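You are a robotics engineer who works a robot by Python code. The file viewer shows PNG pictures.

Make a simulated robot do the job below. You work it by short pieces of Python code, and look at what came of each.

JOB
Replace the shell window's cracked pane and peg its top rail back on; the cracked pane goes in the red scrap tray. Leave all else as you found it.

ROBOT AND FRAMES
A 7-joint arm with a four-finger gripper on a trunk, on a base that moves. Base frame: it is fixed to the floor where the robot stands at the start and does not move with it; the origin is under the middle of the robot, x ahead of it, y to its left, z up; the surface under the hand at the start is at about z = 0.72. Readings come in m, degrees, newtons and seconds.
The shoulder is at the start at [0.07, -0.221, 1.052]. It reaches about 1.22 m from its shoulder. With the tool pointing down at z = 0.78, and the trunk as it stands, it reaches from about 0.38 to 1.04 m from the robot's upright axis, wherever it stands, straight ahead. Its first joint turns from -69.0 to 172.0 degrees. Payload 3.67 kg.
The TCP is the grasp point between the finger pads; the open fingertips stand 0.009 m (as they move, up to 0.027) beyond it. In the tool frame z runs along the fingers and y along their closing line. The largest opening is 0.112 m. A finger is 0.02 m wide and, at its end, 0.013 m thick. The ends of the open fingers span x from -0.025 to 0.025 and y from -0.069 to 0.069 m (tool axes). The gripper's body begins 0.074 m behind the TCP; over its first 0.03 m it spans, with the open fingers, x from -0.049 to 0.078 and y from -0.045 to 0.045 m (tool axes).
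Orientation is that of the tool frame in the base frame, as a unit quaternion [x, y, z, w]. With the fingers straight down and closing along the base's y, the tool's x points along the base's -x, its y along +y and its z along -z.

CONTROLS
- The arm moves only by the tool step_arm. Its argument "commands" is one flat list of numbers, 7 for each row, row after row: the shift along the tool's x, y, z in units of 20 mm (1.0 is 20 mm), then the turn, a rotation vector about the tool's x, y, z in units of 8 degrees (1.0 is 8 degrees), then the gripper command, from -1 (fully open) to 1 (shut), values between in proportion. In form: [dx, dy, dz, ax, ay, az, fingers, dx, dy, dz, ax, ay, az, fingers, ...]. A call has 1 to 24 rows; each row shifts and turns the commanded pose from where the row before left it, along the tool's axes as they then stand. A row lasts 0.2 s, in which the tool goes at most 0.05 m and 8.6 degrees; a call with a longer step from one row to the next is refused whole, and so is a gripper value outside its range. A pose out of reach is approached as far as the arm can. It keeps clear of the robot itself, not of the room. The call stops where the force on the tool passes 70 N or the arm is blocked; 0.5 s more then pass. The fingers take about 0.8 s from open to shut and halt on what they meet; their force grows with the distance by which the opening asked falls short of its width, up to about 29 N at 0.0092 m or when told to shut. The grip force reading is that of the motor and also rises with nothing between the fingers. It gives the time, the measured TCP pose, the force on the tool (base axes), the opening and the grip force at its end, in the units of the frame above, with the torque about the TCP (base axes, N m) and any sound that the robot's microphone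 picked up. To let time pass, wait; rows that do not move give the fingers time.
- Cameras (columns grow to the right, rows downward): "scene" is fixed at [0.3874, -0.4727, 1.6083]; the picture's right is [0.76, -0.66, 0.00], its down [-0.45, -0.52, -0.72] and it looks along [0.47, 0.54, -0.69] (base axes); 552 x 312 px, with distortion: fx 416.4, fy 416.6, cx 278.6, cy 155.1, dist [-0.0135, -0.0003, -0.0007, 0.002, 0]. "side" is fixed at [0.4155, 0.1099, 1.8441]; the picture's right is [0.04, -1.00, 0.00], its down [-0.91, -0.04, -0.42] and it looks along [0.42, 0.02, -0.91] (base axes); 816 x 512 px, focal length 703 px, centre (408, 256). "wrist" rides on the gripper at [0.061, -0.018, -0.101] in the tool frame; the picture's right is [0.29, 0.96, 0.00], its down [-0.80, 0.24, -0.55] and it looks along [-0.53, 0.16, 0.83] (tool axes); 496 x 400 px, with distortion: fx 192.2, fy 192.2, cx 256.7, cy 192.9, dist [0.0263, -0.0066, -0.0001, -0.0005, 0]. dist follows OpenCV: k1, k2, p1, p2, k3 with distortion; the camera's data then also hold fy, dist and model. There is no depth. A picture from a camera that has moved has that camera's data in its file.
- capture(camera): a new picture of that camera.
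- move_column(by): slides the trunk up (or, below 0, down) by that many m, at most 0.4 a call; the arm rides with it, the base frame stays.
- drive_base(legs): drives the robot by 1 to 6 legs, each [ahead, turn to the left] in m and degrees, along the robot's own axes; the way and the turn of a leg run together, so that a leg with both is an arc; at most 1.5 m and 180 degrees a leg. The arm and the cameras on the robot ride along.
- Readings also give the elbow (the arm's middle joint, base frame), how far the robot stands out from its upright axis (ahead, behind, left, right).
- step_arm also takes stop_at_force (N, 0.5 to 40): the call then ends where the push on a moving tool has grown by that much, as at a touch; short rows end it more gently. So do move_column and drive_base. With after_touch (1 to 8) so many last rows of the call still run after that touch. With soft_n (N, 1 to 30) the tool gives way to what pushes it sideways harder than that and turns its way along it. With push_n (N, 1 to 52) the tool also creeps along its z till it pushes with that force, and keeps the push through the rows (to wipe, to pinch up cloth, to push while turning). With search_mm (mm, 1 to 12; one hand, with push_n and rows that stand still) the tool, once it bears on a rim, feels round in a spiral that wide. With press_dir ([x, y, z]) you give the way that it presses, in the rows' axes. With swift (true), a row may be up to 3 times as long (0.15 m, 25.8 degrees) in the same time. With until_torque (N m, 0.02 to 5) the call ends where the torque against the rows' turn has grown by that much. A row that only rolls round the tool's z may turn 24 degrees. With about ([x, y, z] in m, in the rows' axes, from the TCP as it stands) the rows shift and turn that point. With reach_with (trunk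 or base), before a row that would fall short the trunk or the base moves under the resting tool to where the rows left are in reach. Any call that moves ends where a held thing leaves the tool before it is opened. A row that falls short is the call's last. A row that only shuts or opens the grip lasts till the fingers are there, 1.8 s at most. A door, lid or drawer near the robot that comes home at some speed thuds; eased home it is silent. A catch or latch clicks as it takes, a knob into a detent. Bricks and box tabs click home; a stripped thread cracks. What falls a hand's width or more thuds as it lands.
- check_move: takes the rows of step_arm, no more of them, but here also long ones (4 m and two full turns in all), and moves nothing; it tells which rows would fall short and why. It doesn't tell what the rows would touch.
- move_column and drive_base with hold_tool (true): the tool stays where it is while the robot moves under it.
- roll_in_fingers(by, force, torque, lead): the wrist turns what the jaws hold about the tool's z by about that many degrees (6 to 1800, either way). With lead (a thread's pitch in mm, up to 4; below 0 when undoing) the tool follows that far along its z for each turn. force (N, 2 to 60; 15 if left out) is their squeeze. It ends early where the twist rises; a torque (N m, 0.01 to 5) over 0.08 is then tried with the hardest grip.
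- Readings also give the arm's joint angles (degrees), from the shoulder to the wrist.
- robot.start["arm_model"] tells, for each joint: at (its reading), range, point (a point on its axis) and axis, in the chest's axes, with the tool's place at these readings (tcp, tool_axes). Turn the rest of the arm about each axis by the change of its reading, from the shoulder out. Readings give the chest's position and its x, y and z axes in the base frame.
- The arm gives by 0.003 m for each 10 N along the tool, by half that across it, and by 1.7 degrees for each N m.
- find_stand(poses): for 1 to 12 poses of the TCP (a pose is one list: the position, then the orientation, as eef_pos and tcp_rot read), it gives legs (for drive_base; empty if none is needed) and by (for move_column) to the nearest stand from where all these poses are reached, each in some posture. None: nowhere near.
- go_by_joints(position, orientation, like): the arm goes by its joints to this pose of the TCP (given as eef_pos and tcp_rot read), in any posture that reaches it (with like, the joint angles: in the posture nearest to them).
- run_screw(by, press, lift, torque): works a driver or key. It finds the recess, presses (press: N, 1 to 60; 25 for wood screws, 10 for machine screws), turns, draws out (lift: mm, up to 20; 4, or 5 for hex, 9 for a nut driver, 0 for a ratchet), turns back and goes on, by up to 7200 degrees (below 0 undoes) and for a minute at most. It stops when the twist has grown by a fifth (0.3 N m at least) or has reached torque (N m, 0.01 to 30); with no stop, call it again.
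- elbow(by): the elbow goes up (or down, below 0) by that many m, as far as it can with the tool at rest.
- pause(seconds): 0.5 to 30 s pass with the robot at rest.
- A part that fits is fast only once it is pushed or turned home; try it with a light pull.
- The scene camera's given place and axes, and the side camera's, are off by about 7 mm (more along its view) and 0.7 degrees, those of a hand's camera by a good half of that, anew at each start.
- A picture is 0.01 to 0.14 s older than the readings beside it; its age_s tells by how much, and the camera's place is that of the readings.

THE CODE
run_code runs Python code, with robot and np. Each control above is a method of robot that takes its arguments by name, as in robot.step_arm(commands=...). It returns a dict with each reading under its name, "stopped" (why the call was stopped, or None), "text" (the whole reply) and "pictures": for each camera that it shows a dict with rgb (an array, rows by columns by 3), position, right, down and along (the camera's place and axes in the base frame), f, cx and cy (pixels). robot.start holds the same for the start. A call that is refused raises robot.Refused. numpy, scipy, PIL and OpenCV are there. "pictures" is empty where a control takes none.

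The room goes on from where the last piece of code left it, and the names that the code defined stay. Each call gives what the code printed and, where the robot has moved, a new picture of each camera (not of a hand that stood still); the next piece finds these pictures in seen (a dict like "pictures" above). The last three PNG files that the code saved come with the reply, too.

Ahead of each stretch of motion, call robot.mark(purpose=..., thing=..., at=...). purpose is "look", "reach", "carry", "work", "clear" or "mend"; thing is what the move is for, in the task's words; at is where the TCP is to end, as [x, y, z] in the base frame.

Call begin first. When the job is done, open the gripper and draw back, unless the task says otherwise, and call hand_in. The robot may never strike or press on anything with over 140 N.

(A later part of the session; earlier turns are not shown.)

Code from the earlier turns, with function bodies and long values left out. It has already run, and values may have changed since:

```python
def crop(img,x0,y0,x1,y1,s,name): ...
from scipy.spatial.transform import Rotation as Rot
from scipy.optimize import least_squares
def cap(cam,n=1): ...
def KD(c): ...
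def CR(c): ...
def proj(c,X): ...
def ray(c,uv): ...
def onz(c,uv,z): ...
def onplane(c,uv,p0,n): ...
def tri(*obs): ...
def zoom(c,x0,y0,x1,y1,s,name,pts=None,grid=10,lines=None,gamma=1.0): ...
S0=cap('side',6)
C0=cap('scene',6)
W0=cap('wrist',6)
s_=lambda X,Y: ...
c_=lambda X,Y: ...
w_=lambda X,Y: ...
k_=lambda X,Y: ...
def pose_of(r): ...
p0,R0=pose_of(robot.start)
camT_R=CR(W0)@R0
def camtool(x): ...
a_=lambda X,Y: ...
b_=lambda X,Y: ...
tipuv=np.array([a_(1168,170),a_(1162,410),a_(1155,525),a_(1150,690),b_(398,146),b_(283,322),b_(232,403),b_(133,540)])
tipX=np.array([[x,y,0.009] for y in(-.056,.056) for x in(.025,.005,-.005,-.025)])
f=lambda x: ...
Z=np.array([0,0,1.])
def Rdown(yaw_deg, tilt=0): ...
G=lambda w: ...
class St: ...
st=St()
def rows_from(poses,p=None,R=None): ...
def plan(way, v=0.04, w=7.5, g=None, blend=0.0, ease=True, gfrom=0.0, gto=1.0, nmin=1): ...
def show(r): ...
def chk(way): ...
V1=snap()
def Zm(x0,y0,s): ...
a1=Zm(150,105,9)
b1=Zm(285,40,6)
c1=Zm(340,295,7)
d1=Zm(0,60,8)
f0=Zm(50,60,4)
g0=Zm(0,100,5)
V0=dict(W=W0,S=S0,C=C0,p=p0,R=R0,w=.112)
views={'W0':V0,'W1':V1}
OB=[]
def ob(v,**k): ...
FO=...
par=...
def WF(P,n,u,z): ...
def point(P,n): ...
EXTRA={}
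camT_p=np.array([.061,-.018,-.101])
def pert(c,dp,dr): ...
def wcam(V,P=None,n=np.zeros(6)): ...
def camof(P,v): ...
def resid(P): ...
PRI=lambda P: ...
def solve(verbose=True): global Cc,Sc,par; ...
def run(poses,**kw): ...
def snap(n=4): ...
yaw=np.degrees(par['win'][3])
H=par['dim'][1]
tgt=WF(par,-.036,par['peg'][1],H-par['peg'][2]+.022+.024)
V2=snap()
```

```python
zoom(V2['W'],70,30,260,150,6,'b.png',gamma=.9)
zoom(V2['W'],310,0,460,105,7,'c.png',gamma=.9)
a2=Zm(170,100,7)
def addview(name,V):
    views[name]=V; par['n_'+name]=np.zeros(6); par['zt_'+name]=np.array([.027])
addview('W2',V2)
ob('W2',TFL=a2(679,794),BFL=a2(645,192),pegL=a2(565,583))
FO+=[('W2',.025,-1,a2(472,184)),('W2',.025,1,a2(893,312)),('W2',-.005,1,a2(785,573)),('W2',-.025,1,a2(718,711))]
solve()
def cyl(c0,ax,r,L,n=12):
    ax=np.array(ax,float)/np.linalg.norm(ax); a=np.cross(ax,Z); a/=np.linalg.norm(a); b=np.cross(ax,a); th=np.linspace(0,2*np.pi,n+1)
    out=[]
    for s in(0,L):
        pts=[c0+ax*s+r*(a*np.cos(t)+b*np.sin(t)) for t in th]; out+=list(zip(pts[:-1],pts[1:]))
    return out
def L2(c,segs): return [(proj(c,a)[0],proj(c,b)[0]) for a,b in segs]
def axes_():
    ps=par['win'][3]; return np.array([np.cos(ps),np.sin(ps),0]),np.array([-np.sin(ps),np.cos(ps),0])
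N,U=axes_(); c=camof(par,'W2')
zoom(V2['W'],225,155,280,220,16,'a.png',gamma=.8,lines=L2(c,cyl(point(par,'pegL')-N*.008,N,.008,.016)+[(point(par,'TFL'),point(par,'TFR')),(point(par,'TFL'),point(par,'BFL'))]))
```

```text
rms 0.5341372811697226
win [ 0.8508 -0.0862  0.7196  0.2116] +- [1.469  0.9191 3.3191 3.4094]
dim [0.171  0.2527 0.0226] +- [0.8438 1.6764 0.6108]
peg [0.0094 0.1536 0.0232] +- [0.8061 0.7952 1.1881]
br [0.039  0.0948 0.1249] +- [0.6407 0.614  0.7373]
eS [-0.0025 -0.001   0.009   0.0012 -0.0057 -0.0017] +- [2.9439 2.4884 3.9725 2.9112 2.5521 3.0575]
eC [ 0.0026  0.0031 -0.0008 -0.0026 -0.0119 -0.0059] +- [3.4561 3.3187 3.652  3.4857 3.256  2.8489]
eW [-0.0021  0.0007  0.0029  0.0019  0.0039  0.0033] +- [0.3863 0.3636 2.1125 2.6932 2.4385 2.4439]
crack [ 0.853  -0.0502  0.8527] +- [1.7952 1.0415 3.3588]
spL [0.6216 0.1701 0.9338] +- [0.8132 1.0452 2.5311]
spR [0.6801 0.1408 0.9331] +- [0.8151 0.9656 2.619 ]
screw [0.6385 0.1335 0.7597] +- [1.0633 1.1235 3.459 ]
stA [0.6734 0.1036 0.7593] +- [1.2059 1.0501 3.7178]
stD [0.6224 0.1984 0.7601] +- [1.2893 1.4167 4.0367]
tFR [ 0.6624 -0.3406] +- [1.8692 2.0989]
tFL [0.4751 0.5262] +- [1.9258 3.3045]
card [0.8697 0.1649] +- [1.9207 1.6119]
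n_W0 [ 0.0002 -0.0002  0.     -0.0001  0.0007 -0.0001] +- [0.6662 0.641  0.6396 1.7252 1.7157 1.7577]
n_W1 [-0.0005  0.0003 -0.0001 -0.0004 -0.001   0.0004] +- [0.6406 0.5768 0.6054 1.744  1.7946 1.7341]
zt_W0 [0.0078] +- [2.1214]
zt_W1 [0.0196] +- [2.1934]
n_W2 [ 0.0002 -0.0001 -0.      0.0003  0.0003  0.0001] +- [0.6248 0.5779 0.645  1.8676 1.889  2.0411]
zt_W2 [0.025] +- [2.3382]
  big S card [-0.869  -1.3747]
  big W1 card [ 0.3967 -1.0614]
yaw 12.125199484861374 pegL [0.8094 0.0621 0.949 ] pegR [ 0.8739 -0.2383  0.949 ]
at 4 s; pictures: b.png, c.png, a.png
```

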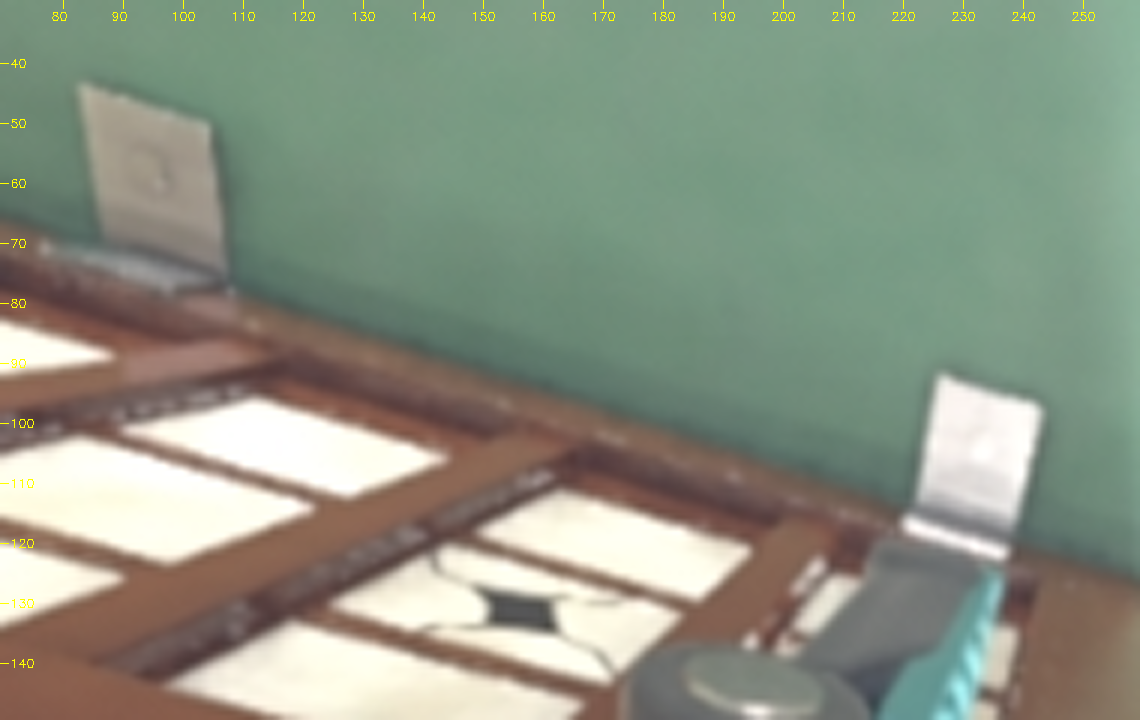

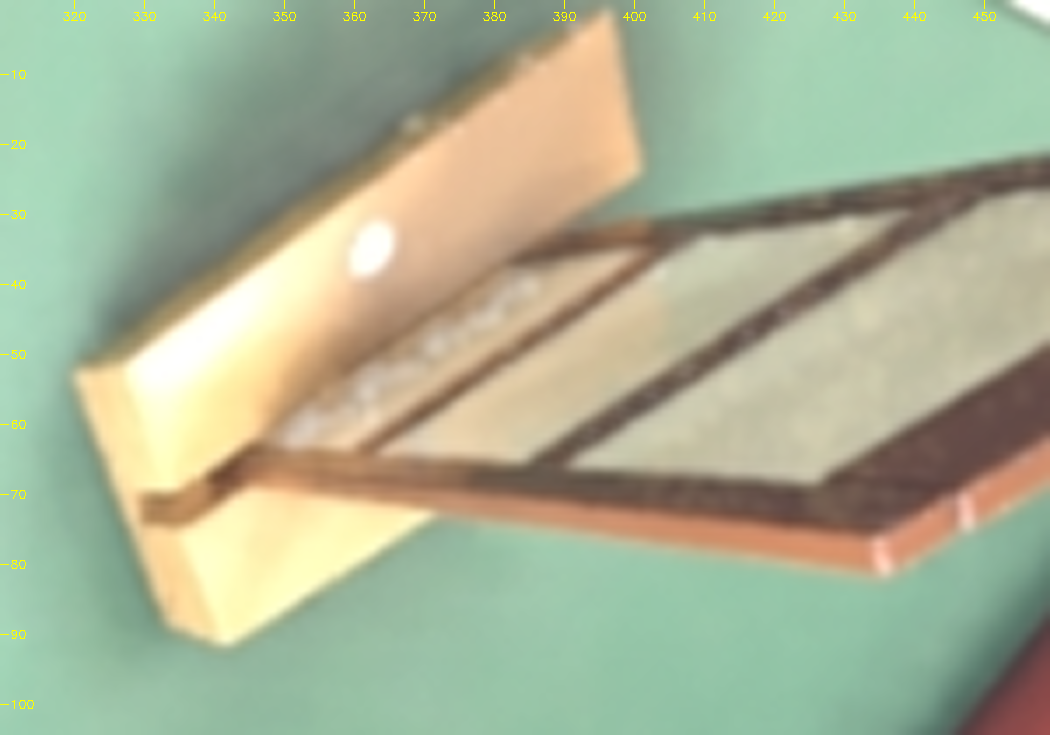

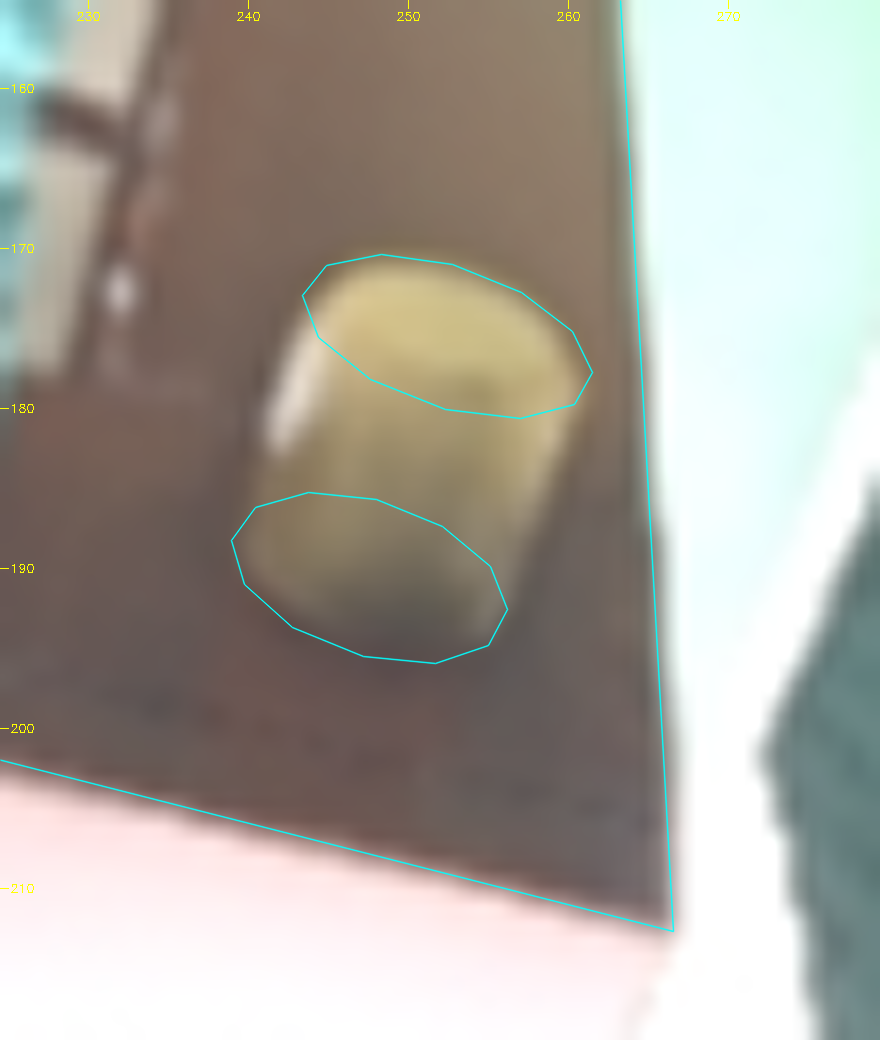

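```python
b2=Zm(70,30,6); c2=Zm(310,0,7)
ob('W2',bRo=b2(79,83),bRi=b2(211,124),bLi=b2(938,373),bLo=b2(1045,405),crack=b2(521,611),screw=c2(371,248),spR=c2(880,556),stA=c2(126,364))
solve(False); print(par['win'],par['dim'],par['peg'],par['zt_W2'])
N,U=axes_(); yaw=np.degrees(par['win'][3]); H=par['dim'][1]; RP=Rdown(yaw)
gL=WF(par,-.027,par['peg'][1],H-par['peg'][2]+.020); print(gL)
r=run(plan([(gL+Z*.008,RP),(gL,RP)],v=.012,g=G(.028),blend=.004))
r=run([(gL,RP,1.)])
V3=snap()
zoom(V3['W'],190,110,330,270,7,'a.png',gamma=.8)
zoom(V3['C'],225,115,295,185,12,'b.png',gamma=.7)
```

```text
rms 0.538268262682659
  big S card [-0.826  -1.3582]
  big W1 card [ 0.4136 -1.0567]
yaw 12.112916875536806 pegL [0.8094 0.062  0.949 ] pegR [ 0.8738 -0.2383  0.949 ]
[ 0.8507 -0.0862  0.7195  0.2114] [0.171  0.2527 0.0226] [0.0094 0.1536 0.0233] [0.0251]
[0.7921 0.0583 0.969 ]
t 4.9 p [0.7921, 0.06, 0.9684] F [0.0, 0.8, 0.2] M [0.01, 0.03, 0.01] w 0.0289 ff 0.1 stop None
   err mm [ 0.0005  1.6801 -0.5771] deg [ 0.0121 -0.114  -0.0529] J [138.2, -2.8, 29.5, 85.0, -20.5, -57.8, 23.7]
t 5.5 p [0.7924, 0.0598, 0.9688] F [-0.2, 0.7, 0.9] M [0.08, 0.02, 0.01] w 0.015 ff 29.2 stop None
   err mm [ 0.3005  1.4801 -0.1771] deg [ 0.0121 -0.114   0.0611] J [138.2, -2.8, 29.5, 85.0, -20.5, -57.8, 23.6]
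   cam-derived tcp - cmd (mm) [ 0.8686 -0.5023  0.3856] deg [ 0.0149 -0.0561 -0.0083]
at 6 s; pictures: scene, wrist, side, a.png, b.png
```

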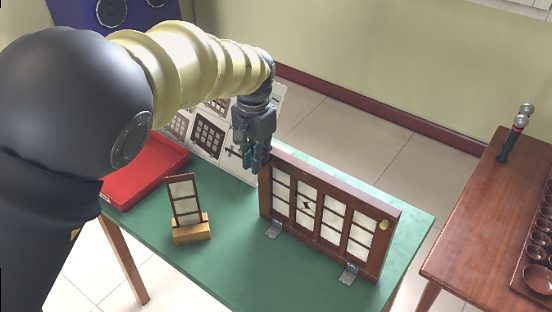

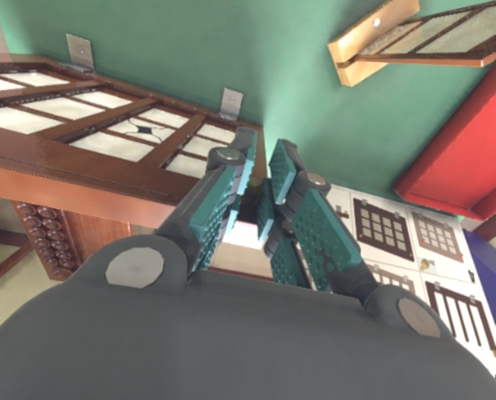

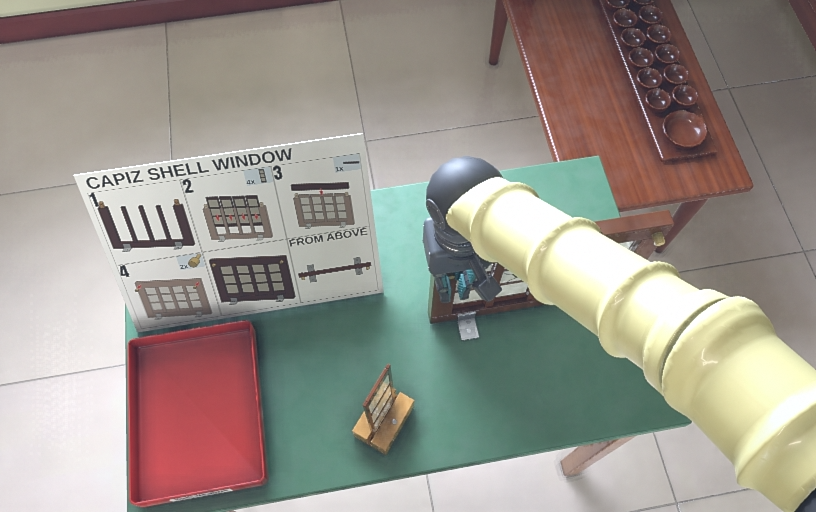

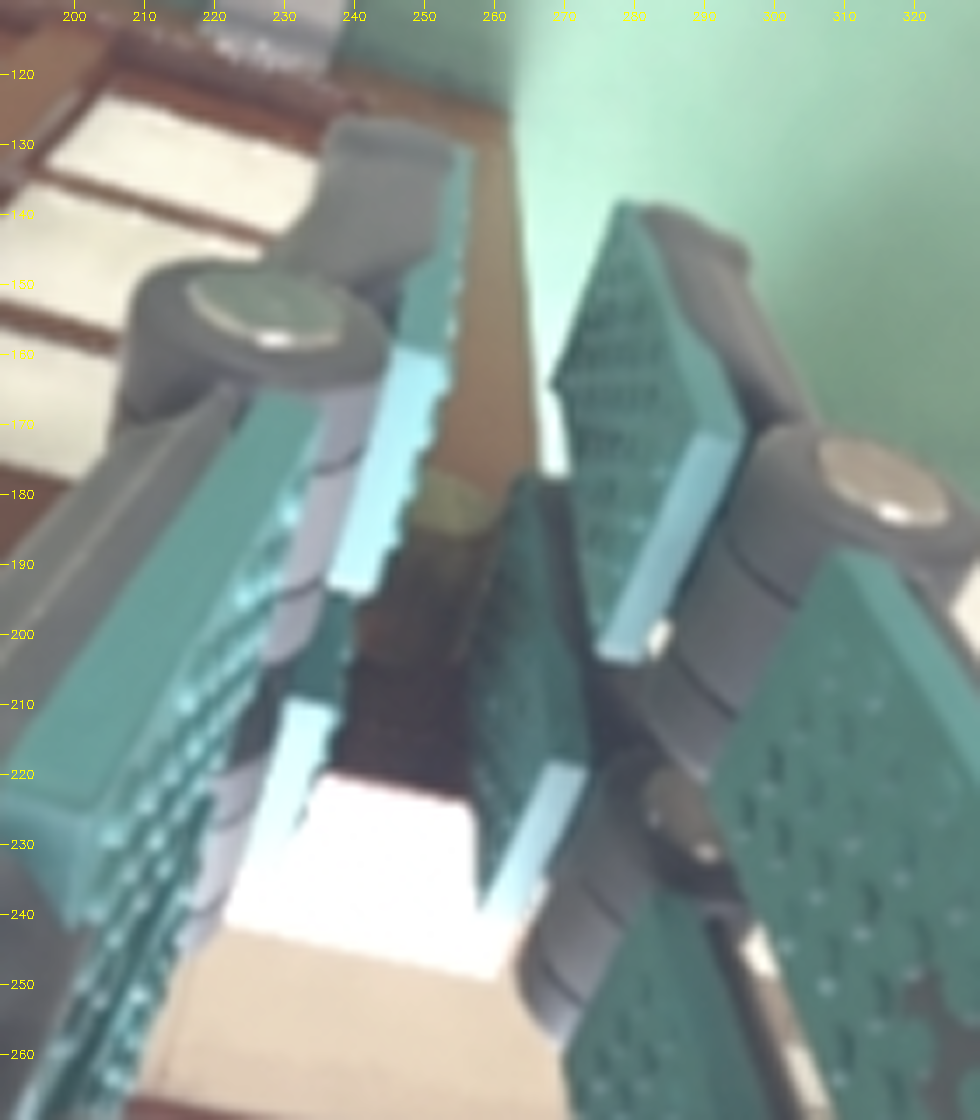

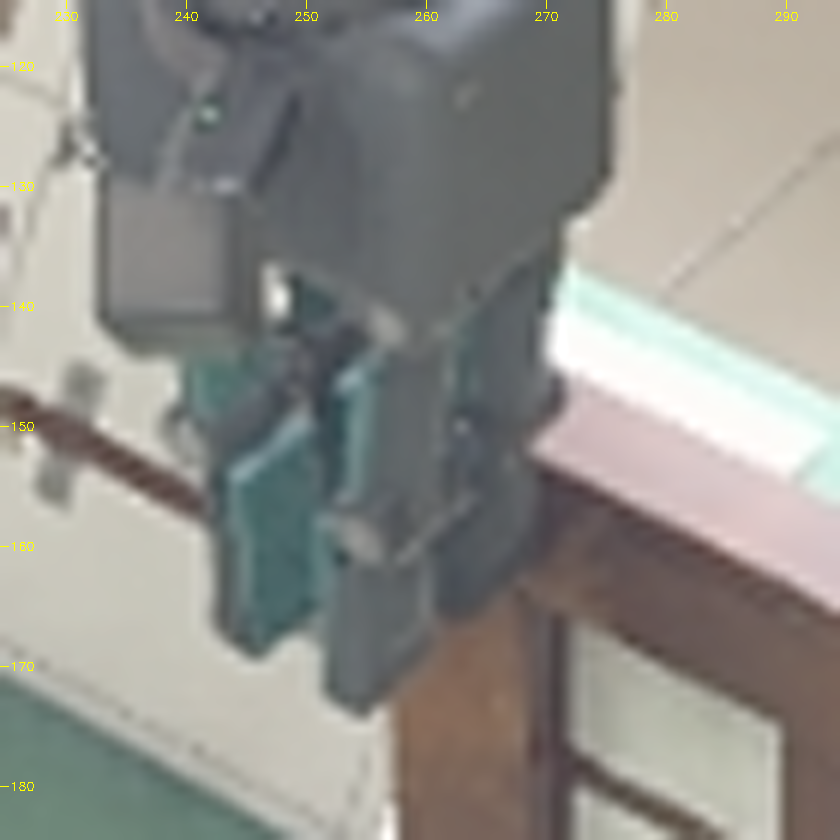

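```python
robot.mark(purpose='work',thing='left peg: pull it out of the top rail',at=list(gL-N*.042))
r=run(plan([(gL-N*.042,RP)],v=.006,ease=False),stop_at_force=30)
print(r['text'])
V4=snap()
zoom(V4['W'],200,130,310,250,9,'a.png',gamma=.6)
zoom(V4['C'],215,115,295,185,12,'b.png',gamma=.7)
zoom(V4['S'],410,240,500,330,10,'c.png',gamma=.7)
```

```text
t 7.7 p [0.7504, 0.0494, 0.9688] F [0.6, 1.1, 0.0] M [0.02, 0.01, 0.0] w 0.015 ff 29.0 stop None
   err mm [-0.6346 -0.1067 -0.1771] deg [ 0.0121 -0.114  -0.0529] J [142.0, -1.8, 29.4, 92.5, -20.2, -54.3, 25.0]
t: 7.7
eef_pos: [0.7504, 0.0494, 0.9688]
tcp_rot: [-0.105, 0.994, 0.0, 0.001]
wrist_force: [0.6, 1.1, 0.0]
moment: [0.02, 0.01, 0.0]
gripper_width: 0.015
finger_force: 29.0
joint angles: [142.0, -1.8, 29.4, 92.5, -20.2, -54.3, 25.0]
elbow: [0.4176, -0.1887, 1.4443]
joints allow a turn about the tool's z of: [60.0, -230.0]
trunk travel left (down, up): [-0.5, 0.34]
robot x, y, heading: [-0.0009, -0.0017, 0.2]
stands out: [0.819, 0.28, 0.3, 0.3]
chest position: [0.0001, -0.0008, 1.0525]
chest axes: [[1.0, 0.0, -0.0003], [0.0, 1.0, 0.0002], [0.0003, -0.0002, 1.0]]
   cam-derived tcp - cmd (mm) [ 0.9011 -0.1028 -1.5999] deg [ 0.0693 -0.1437 -0.2224]
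at 8 s; pictures: scene, wrist, side, a.png, b.png, c.png
```

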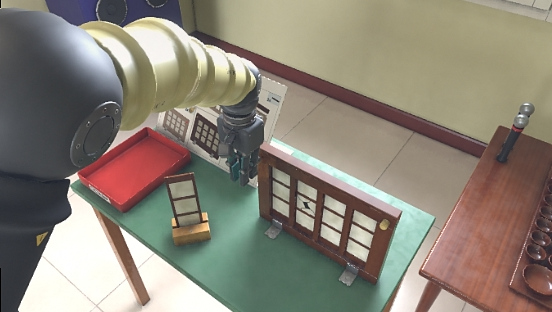

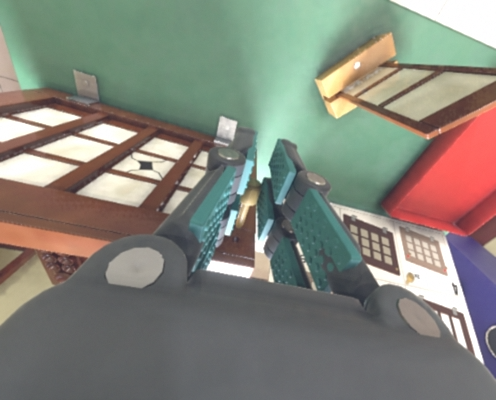

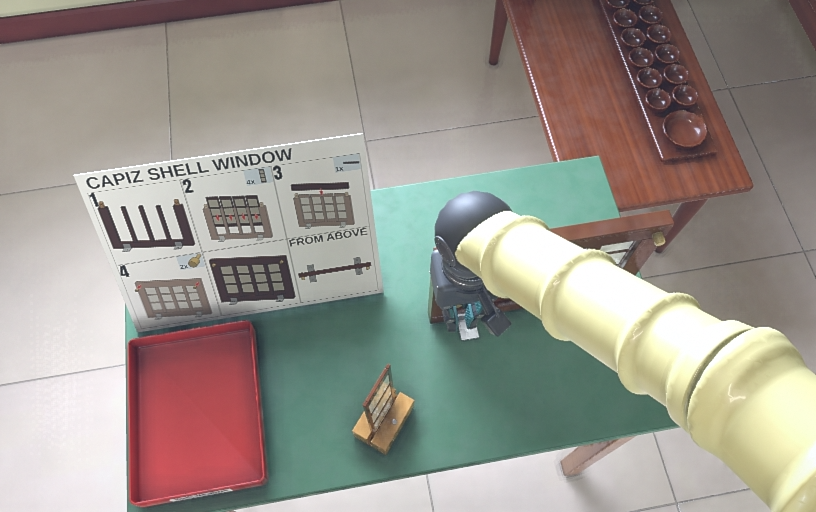

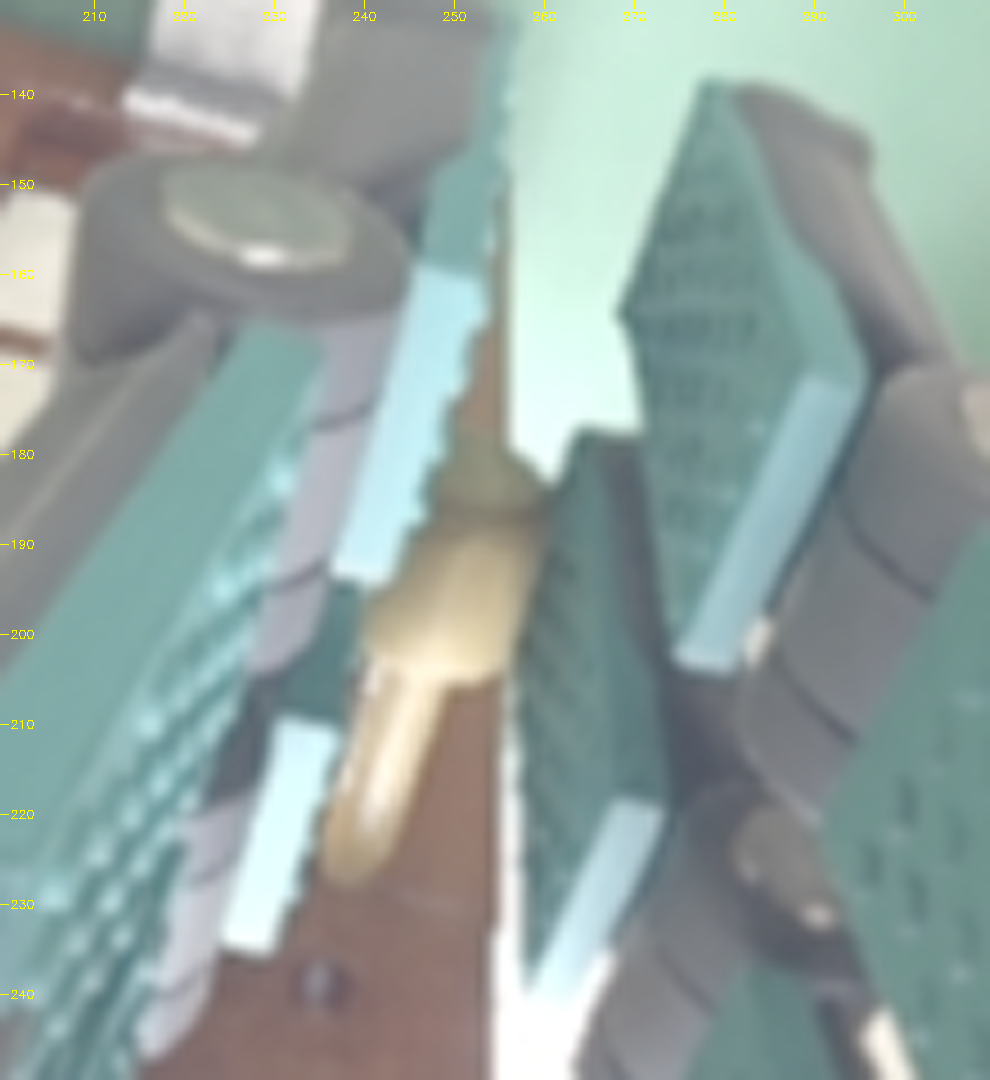

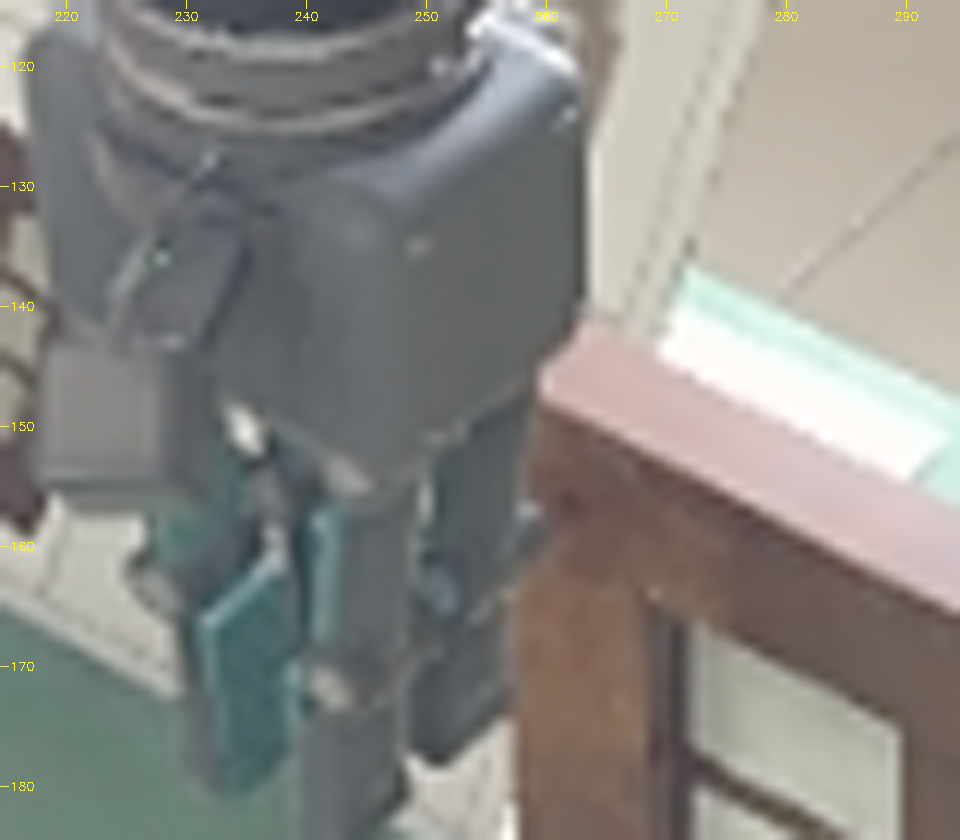

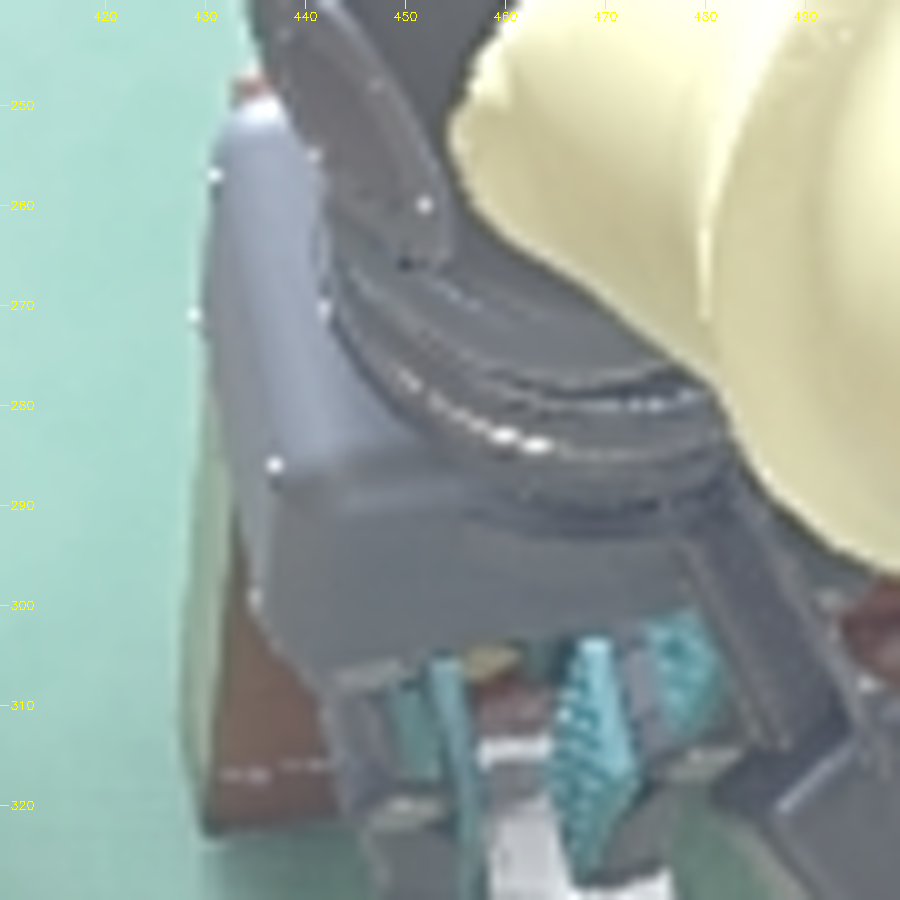

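```python
ct=camtool(par['eW']); a4=Zm(200,130,9)
print('tip',onplane(ct,a4(352,862),[0,0,0],np.array([0,1.,0])),onz(ct,a4(352,862),.020),'hole',onplane(wcam(V4),a4(322,985),WF(par,0,0,0),N)-WF(par,0,par['peg'][1],H-par['peg'][2]))
layL=WF(par,-.115,.09,.008+.020)
robot.mark(purpose='carry',thing='left peg: lay it on the table',at=list(layL))
r=run(plan([(WF(par,-.11,.12,.20),RP),(layL+Z*.009,RP)],v=.035,blend=.04))
r=run(plan([(layL-Z*.007,RP)],v=.001,ease=False),stop_at_force=2.5)
print(r['text'])
V5=snap()
zoom(V5['W'],200,130,310,250,9,'a.png',gamma=.6)
```

```text
tip [-0.0519  0.      0.0197] [-0.0522  0.      0.02  ] hole [-0.0001  0.0005 -0.0007]
t 9.8 p [0.7186, -0.0223, 0.7558] F [0.6, 0.0, -0.6] M [-0.01, 0.04, 0.01] w 0.015 ff 28.8 stop None
   err mm [-0.7999  0.0087 -0.7378] deg [ 0.0121 -0.114   0.0611] J [130.8, -2.4, 20.7, 102.6, -26.6, -32.4, 26.5]
t 12.4 p [0.7196, -0.0218, 0.7476] F [0.7, -0.6, 1.3] M [0.01, 0.0, 0.05] w 0.015 ff 28.3 stop stopped in row 10: the force on the tool changed by as much as was asked; the commanded pose now lies on the row's line, as far along as the tool got
   err mm [0.2001 0.5087 7.0622] deg [ 0.0121 -0.114  -0.0529] J [130.1, -2.7, 20.4, 102.4, -26.7, -31.8, 26.5]
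t: 12.4
eef_pos: [0.7196, -0.0218, 0.7476]
tcp_rot: [-0.105, 0.994, 0.0, 0.001]
wrist_force: [0.7, -0.6, 1.3]
moment: [0.01, 0.0, 0.05]
gripper_width: 0.015
finger_force: 28.3
joint angles: [130.1, -2.7, 20.4, 102.4, -26.7, -31.8, 26.5]
elbow: [0.4904, -0.1874, 1.3615]
joints allow a turn about the tool's z of: [90.0, -230.0]
trunk travel left (down, up): [-0.5, 0.34]
robot x, y, heading: [-0.0009, -0.0017, 0.2]
stands out: [0.79, 0.28, 0.3, 0.3]
chest position: [0.0, -0.0007, 1.053]
chest axes: [[1.0, 0.0, -0.0001], [0.0, 1.0, 0.0001], [0.0001, -0.0001, 1.0]]
stopped in row 10: the force on the tool changed by as much as was asked; the commanded pose now lies on the row's line, as far along as the tool got
   cam-derived tcp - cmd (mm) [ 1.3487 -1.0256  1.6944] deg [ 0.034   0.0423 -0.0557]
at 12 s; pictures: scene, wrist, side, a.png
```

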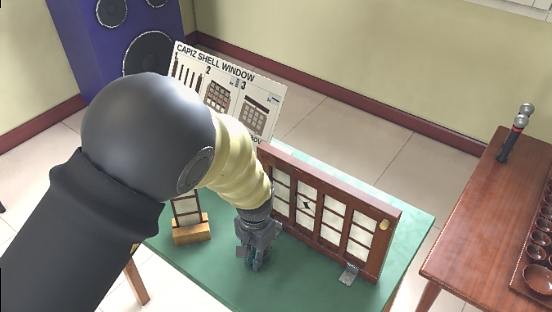

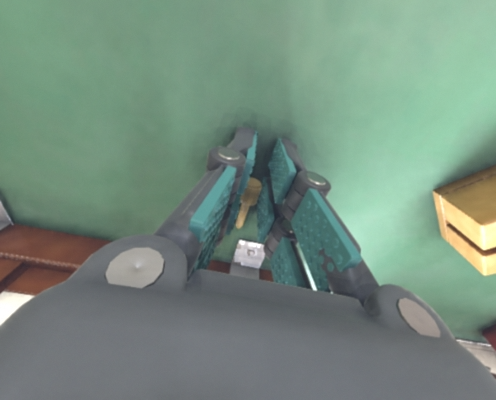

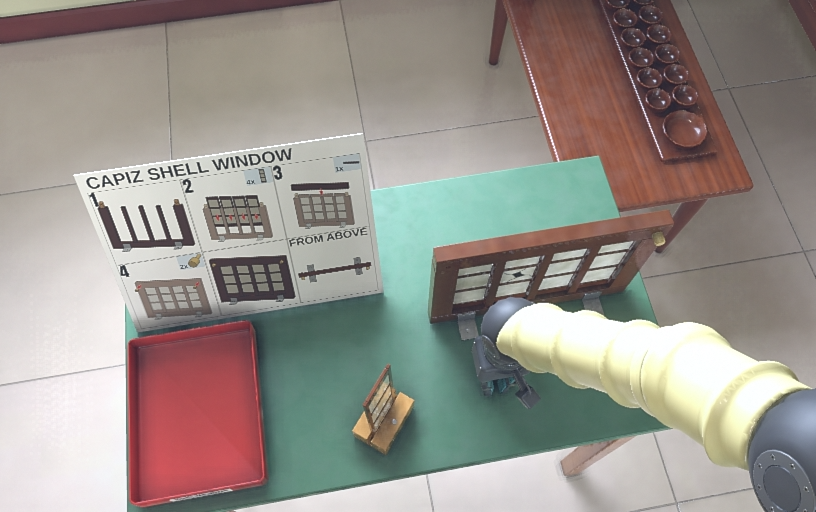

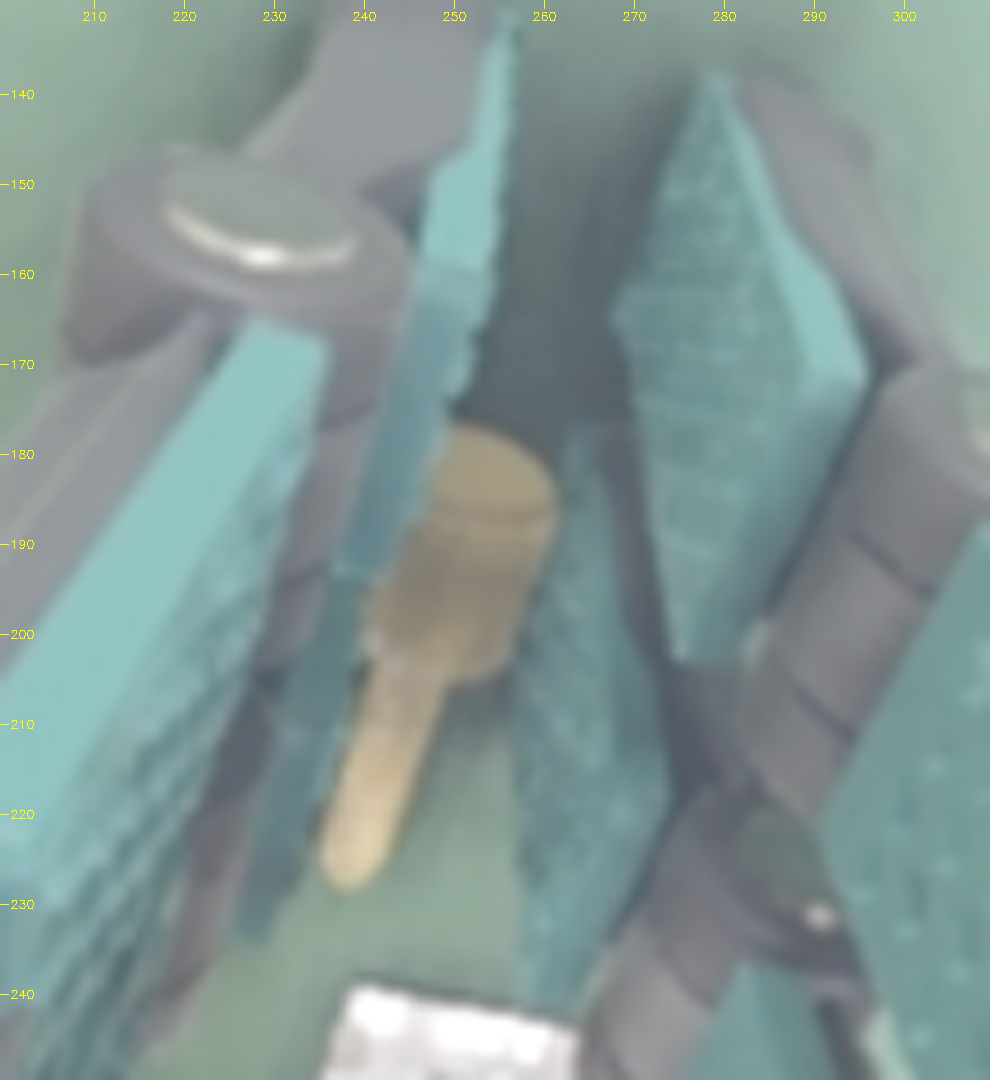

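```python
st.p=np.r_[layL[:2],.7480]; st.R=RP.copy(); layL=st.p.copy()
robot.mark(purpose='clear',thing='left peg: let go',at=list(layL))
r=run([(layL,RP,G(w)) for w in(.012,.017,.022,.030,.036)])
V6=snap()
zoom(V6['W'],200,130,310,250,9,'a.png',gamma=.6)
W6b=cap('wrist',2); zoom(W6b,200,130,310,250,9,'b.png',gamma=.6); print(robot.capture(camera='wrist')['t'])
```

```text
t 13.9 p [0.7195, -0.0218, 0.7476] F [-0.9, 0.8, 0.5] M [0.0, 0.02, 0.01] w 0.0359 ff 0.4 stop None
   err mm [ 0.1001  0.5087 -0.4   ] deg [ 0.0121 -0.114   0.0611] J [130.1, -2.7, 20.4, 102.4, -26.6, -31.8, 26.4]
   cam-derived tcp - cmd (mm) [ 1.3683 -0.5074  1.2827] deg [ 0.0979 -0.0315 -0.0902]
Traceback (most recent call last):
  File "code16", line 7, in <module>
    W6b=cap('wrist',2); zoom(W6b,200,130,310,250,9,'b.png',gamma=.6); print(robot.capture(camera='wrist')['t'])
                                                                            ~~~~~~~~~~~~~~~~~~~~~~~~~~~~~^^^^^
KeyError: 't'
at 14 s; pictures: scene, wrist, side, a.png, b.png
```

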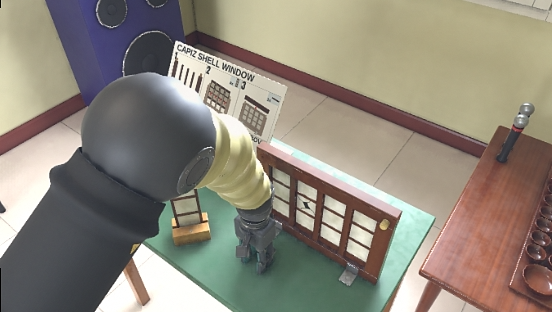

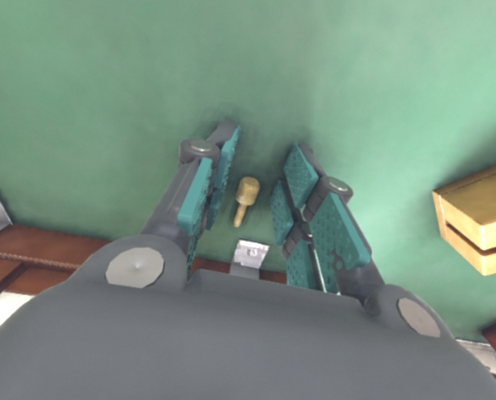

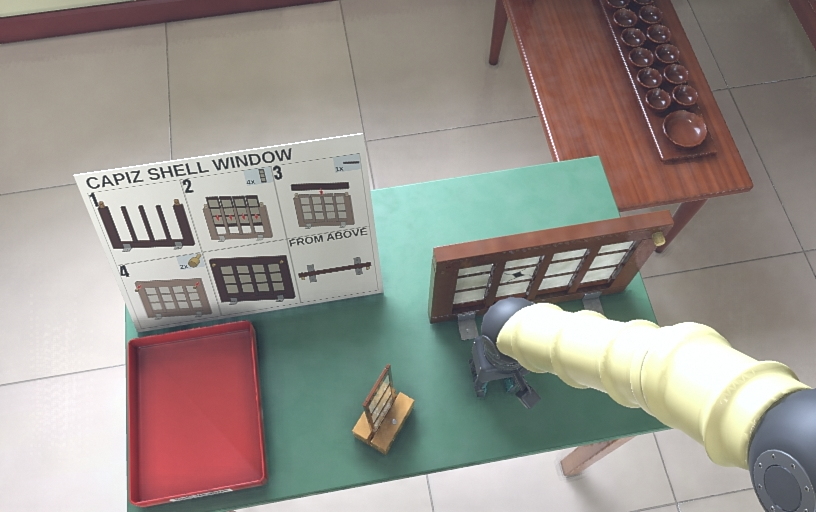

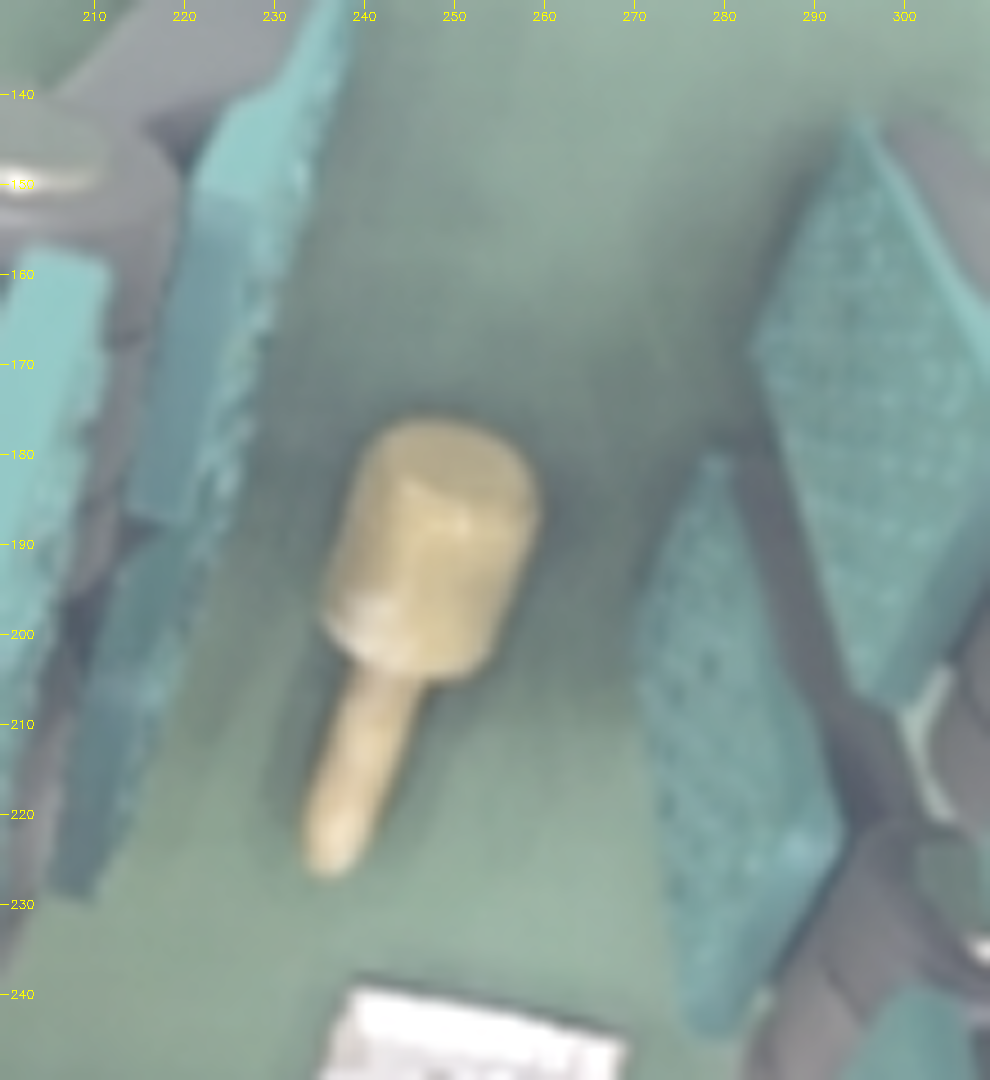

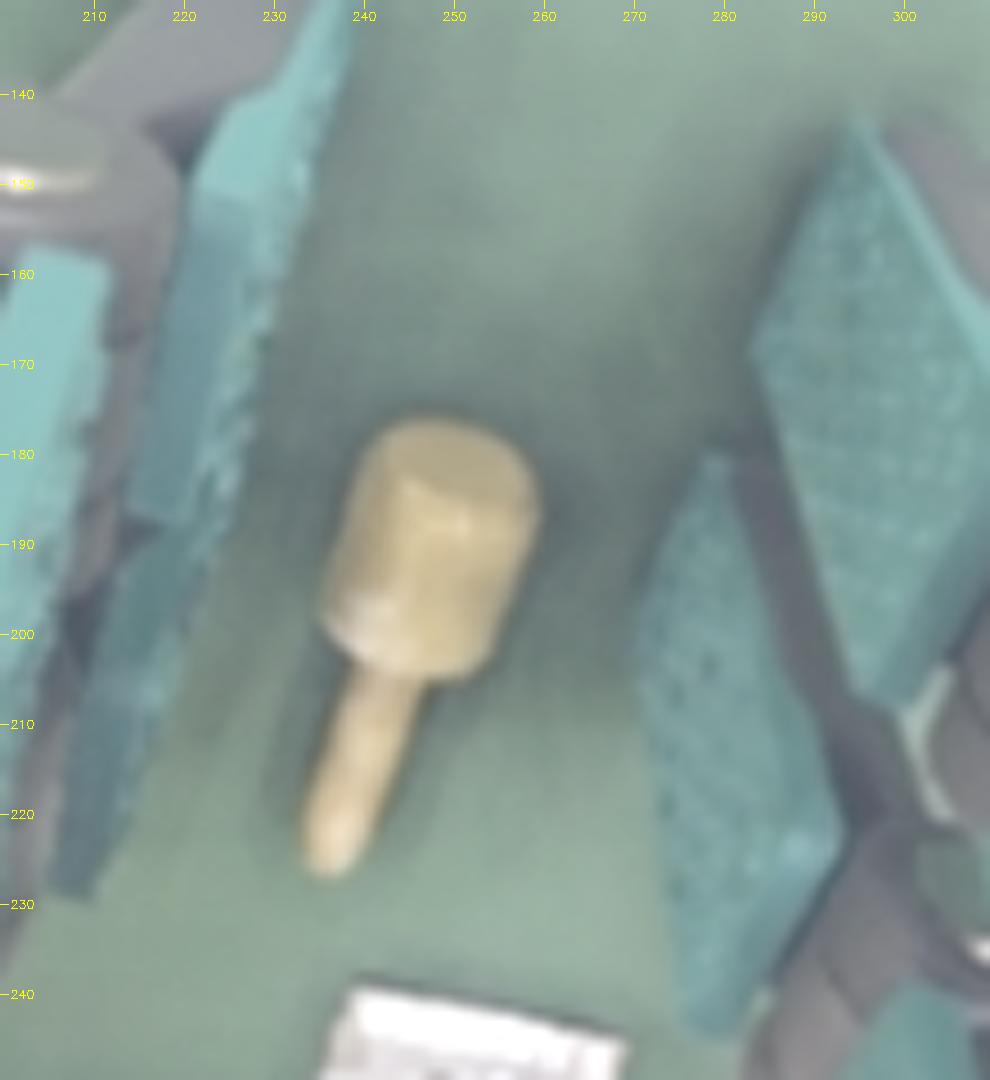

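```python
gR=WF(par,-.027,-par['peg'][1],H-par['peg'][2]+.020)
robot.mark(purpose='reach',thing='right peg of the top rail',at=list(gR))
r=run(plan([(layL+Z*.07,RP),(WF(par,-.07,-.13,.275),RP),(gR-N*.009+Z*.024,RP)],v=.042,blend=.04,g=G(.04)))
V7=snap()
c=wcam(V7)
zoom(V7['W'],215,150,285,225,14,'a.png',gamma=.8,lines=L2(c,cyl(point(par,'pegR')-N*.008,N,.008,.016)+[(point(par,'TFR'),point(par,'TFR')+U*.05),(point(par,'TFR'),point(par,'BFR'))]))
zoom(V7['W'],200,20,496,300,4,'b.png',gamma=.8)
```

```text
t 16.9 p [0.8494, -0.2433, 0.9931] F [-0.4, 0.2, 0.6] M [0.03, -0.03, 0.0] w 0.0402 ff 0.0 stop None
   err mm [1.6467 0.5868 0.1229] deg [-0.0898 -0.2401  0.0611] J [139.6, 16.1, 17.5, 83.6, -26.8, -61.7, 4.7]
   cam-derived tcp - cmd (mm) [ 1.5604 -1.438   0.6211] deg [-0.0103 -0.31   -0.0062]
at 17 s; pictures: scene, wrist, side, a.png, b.png
```

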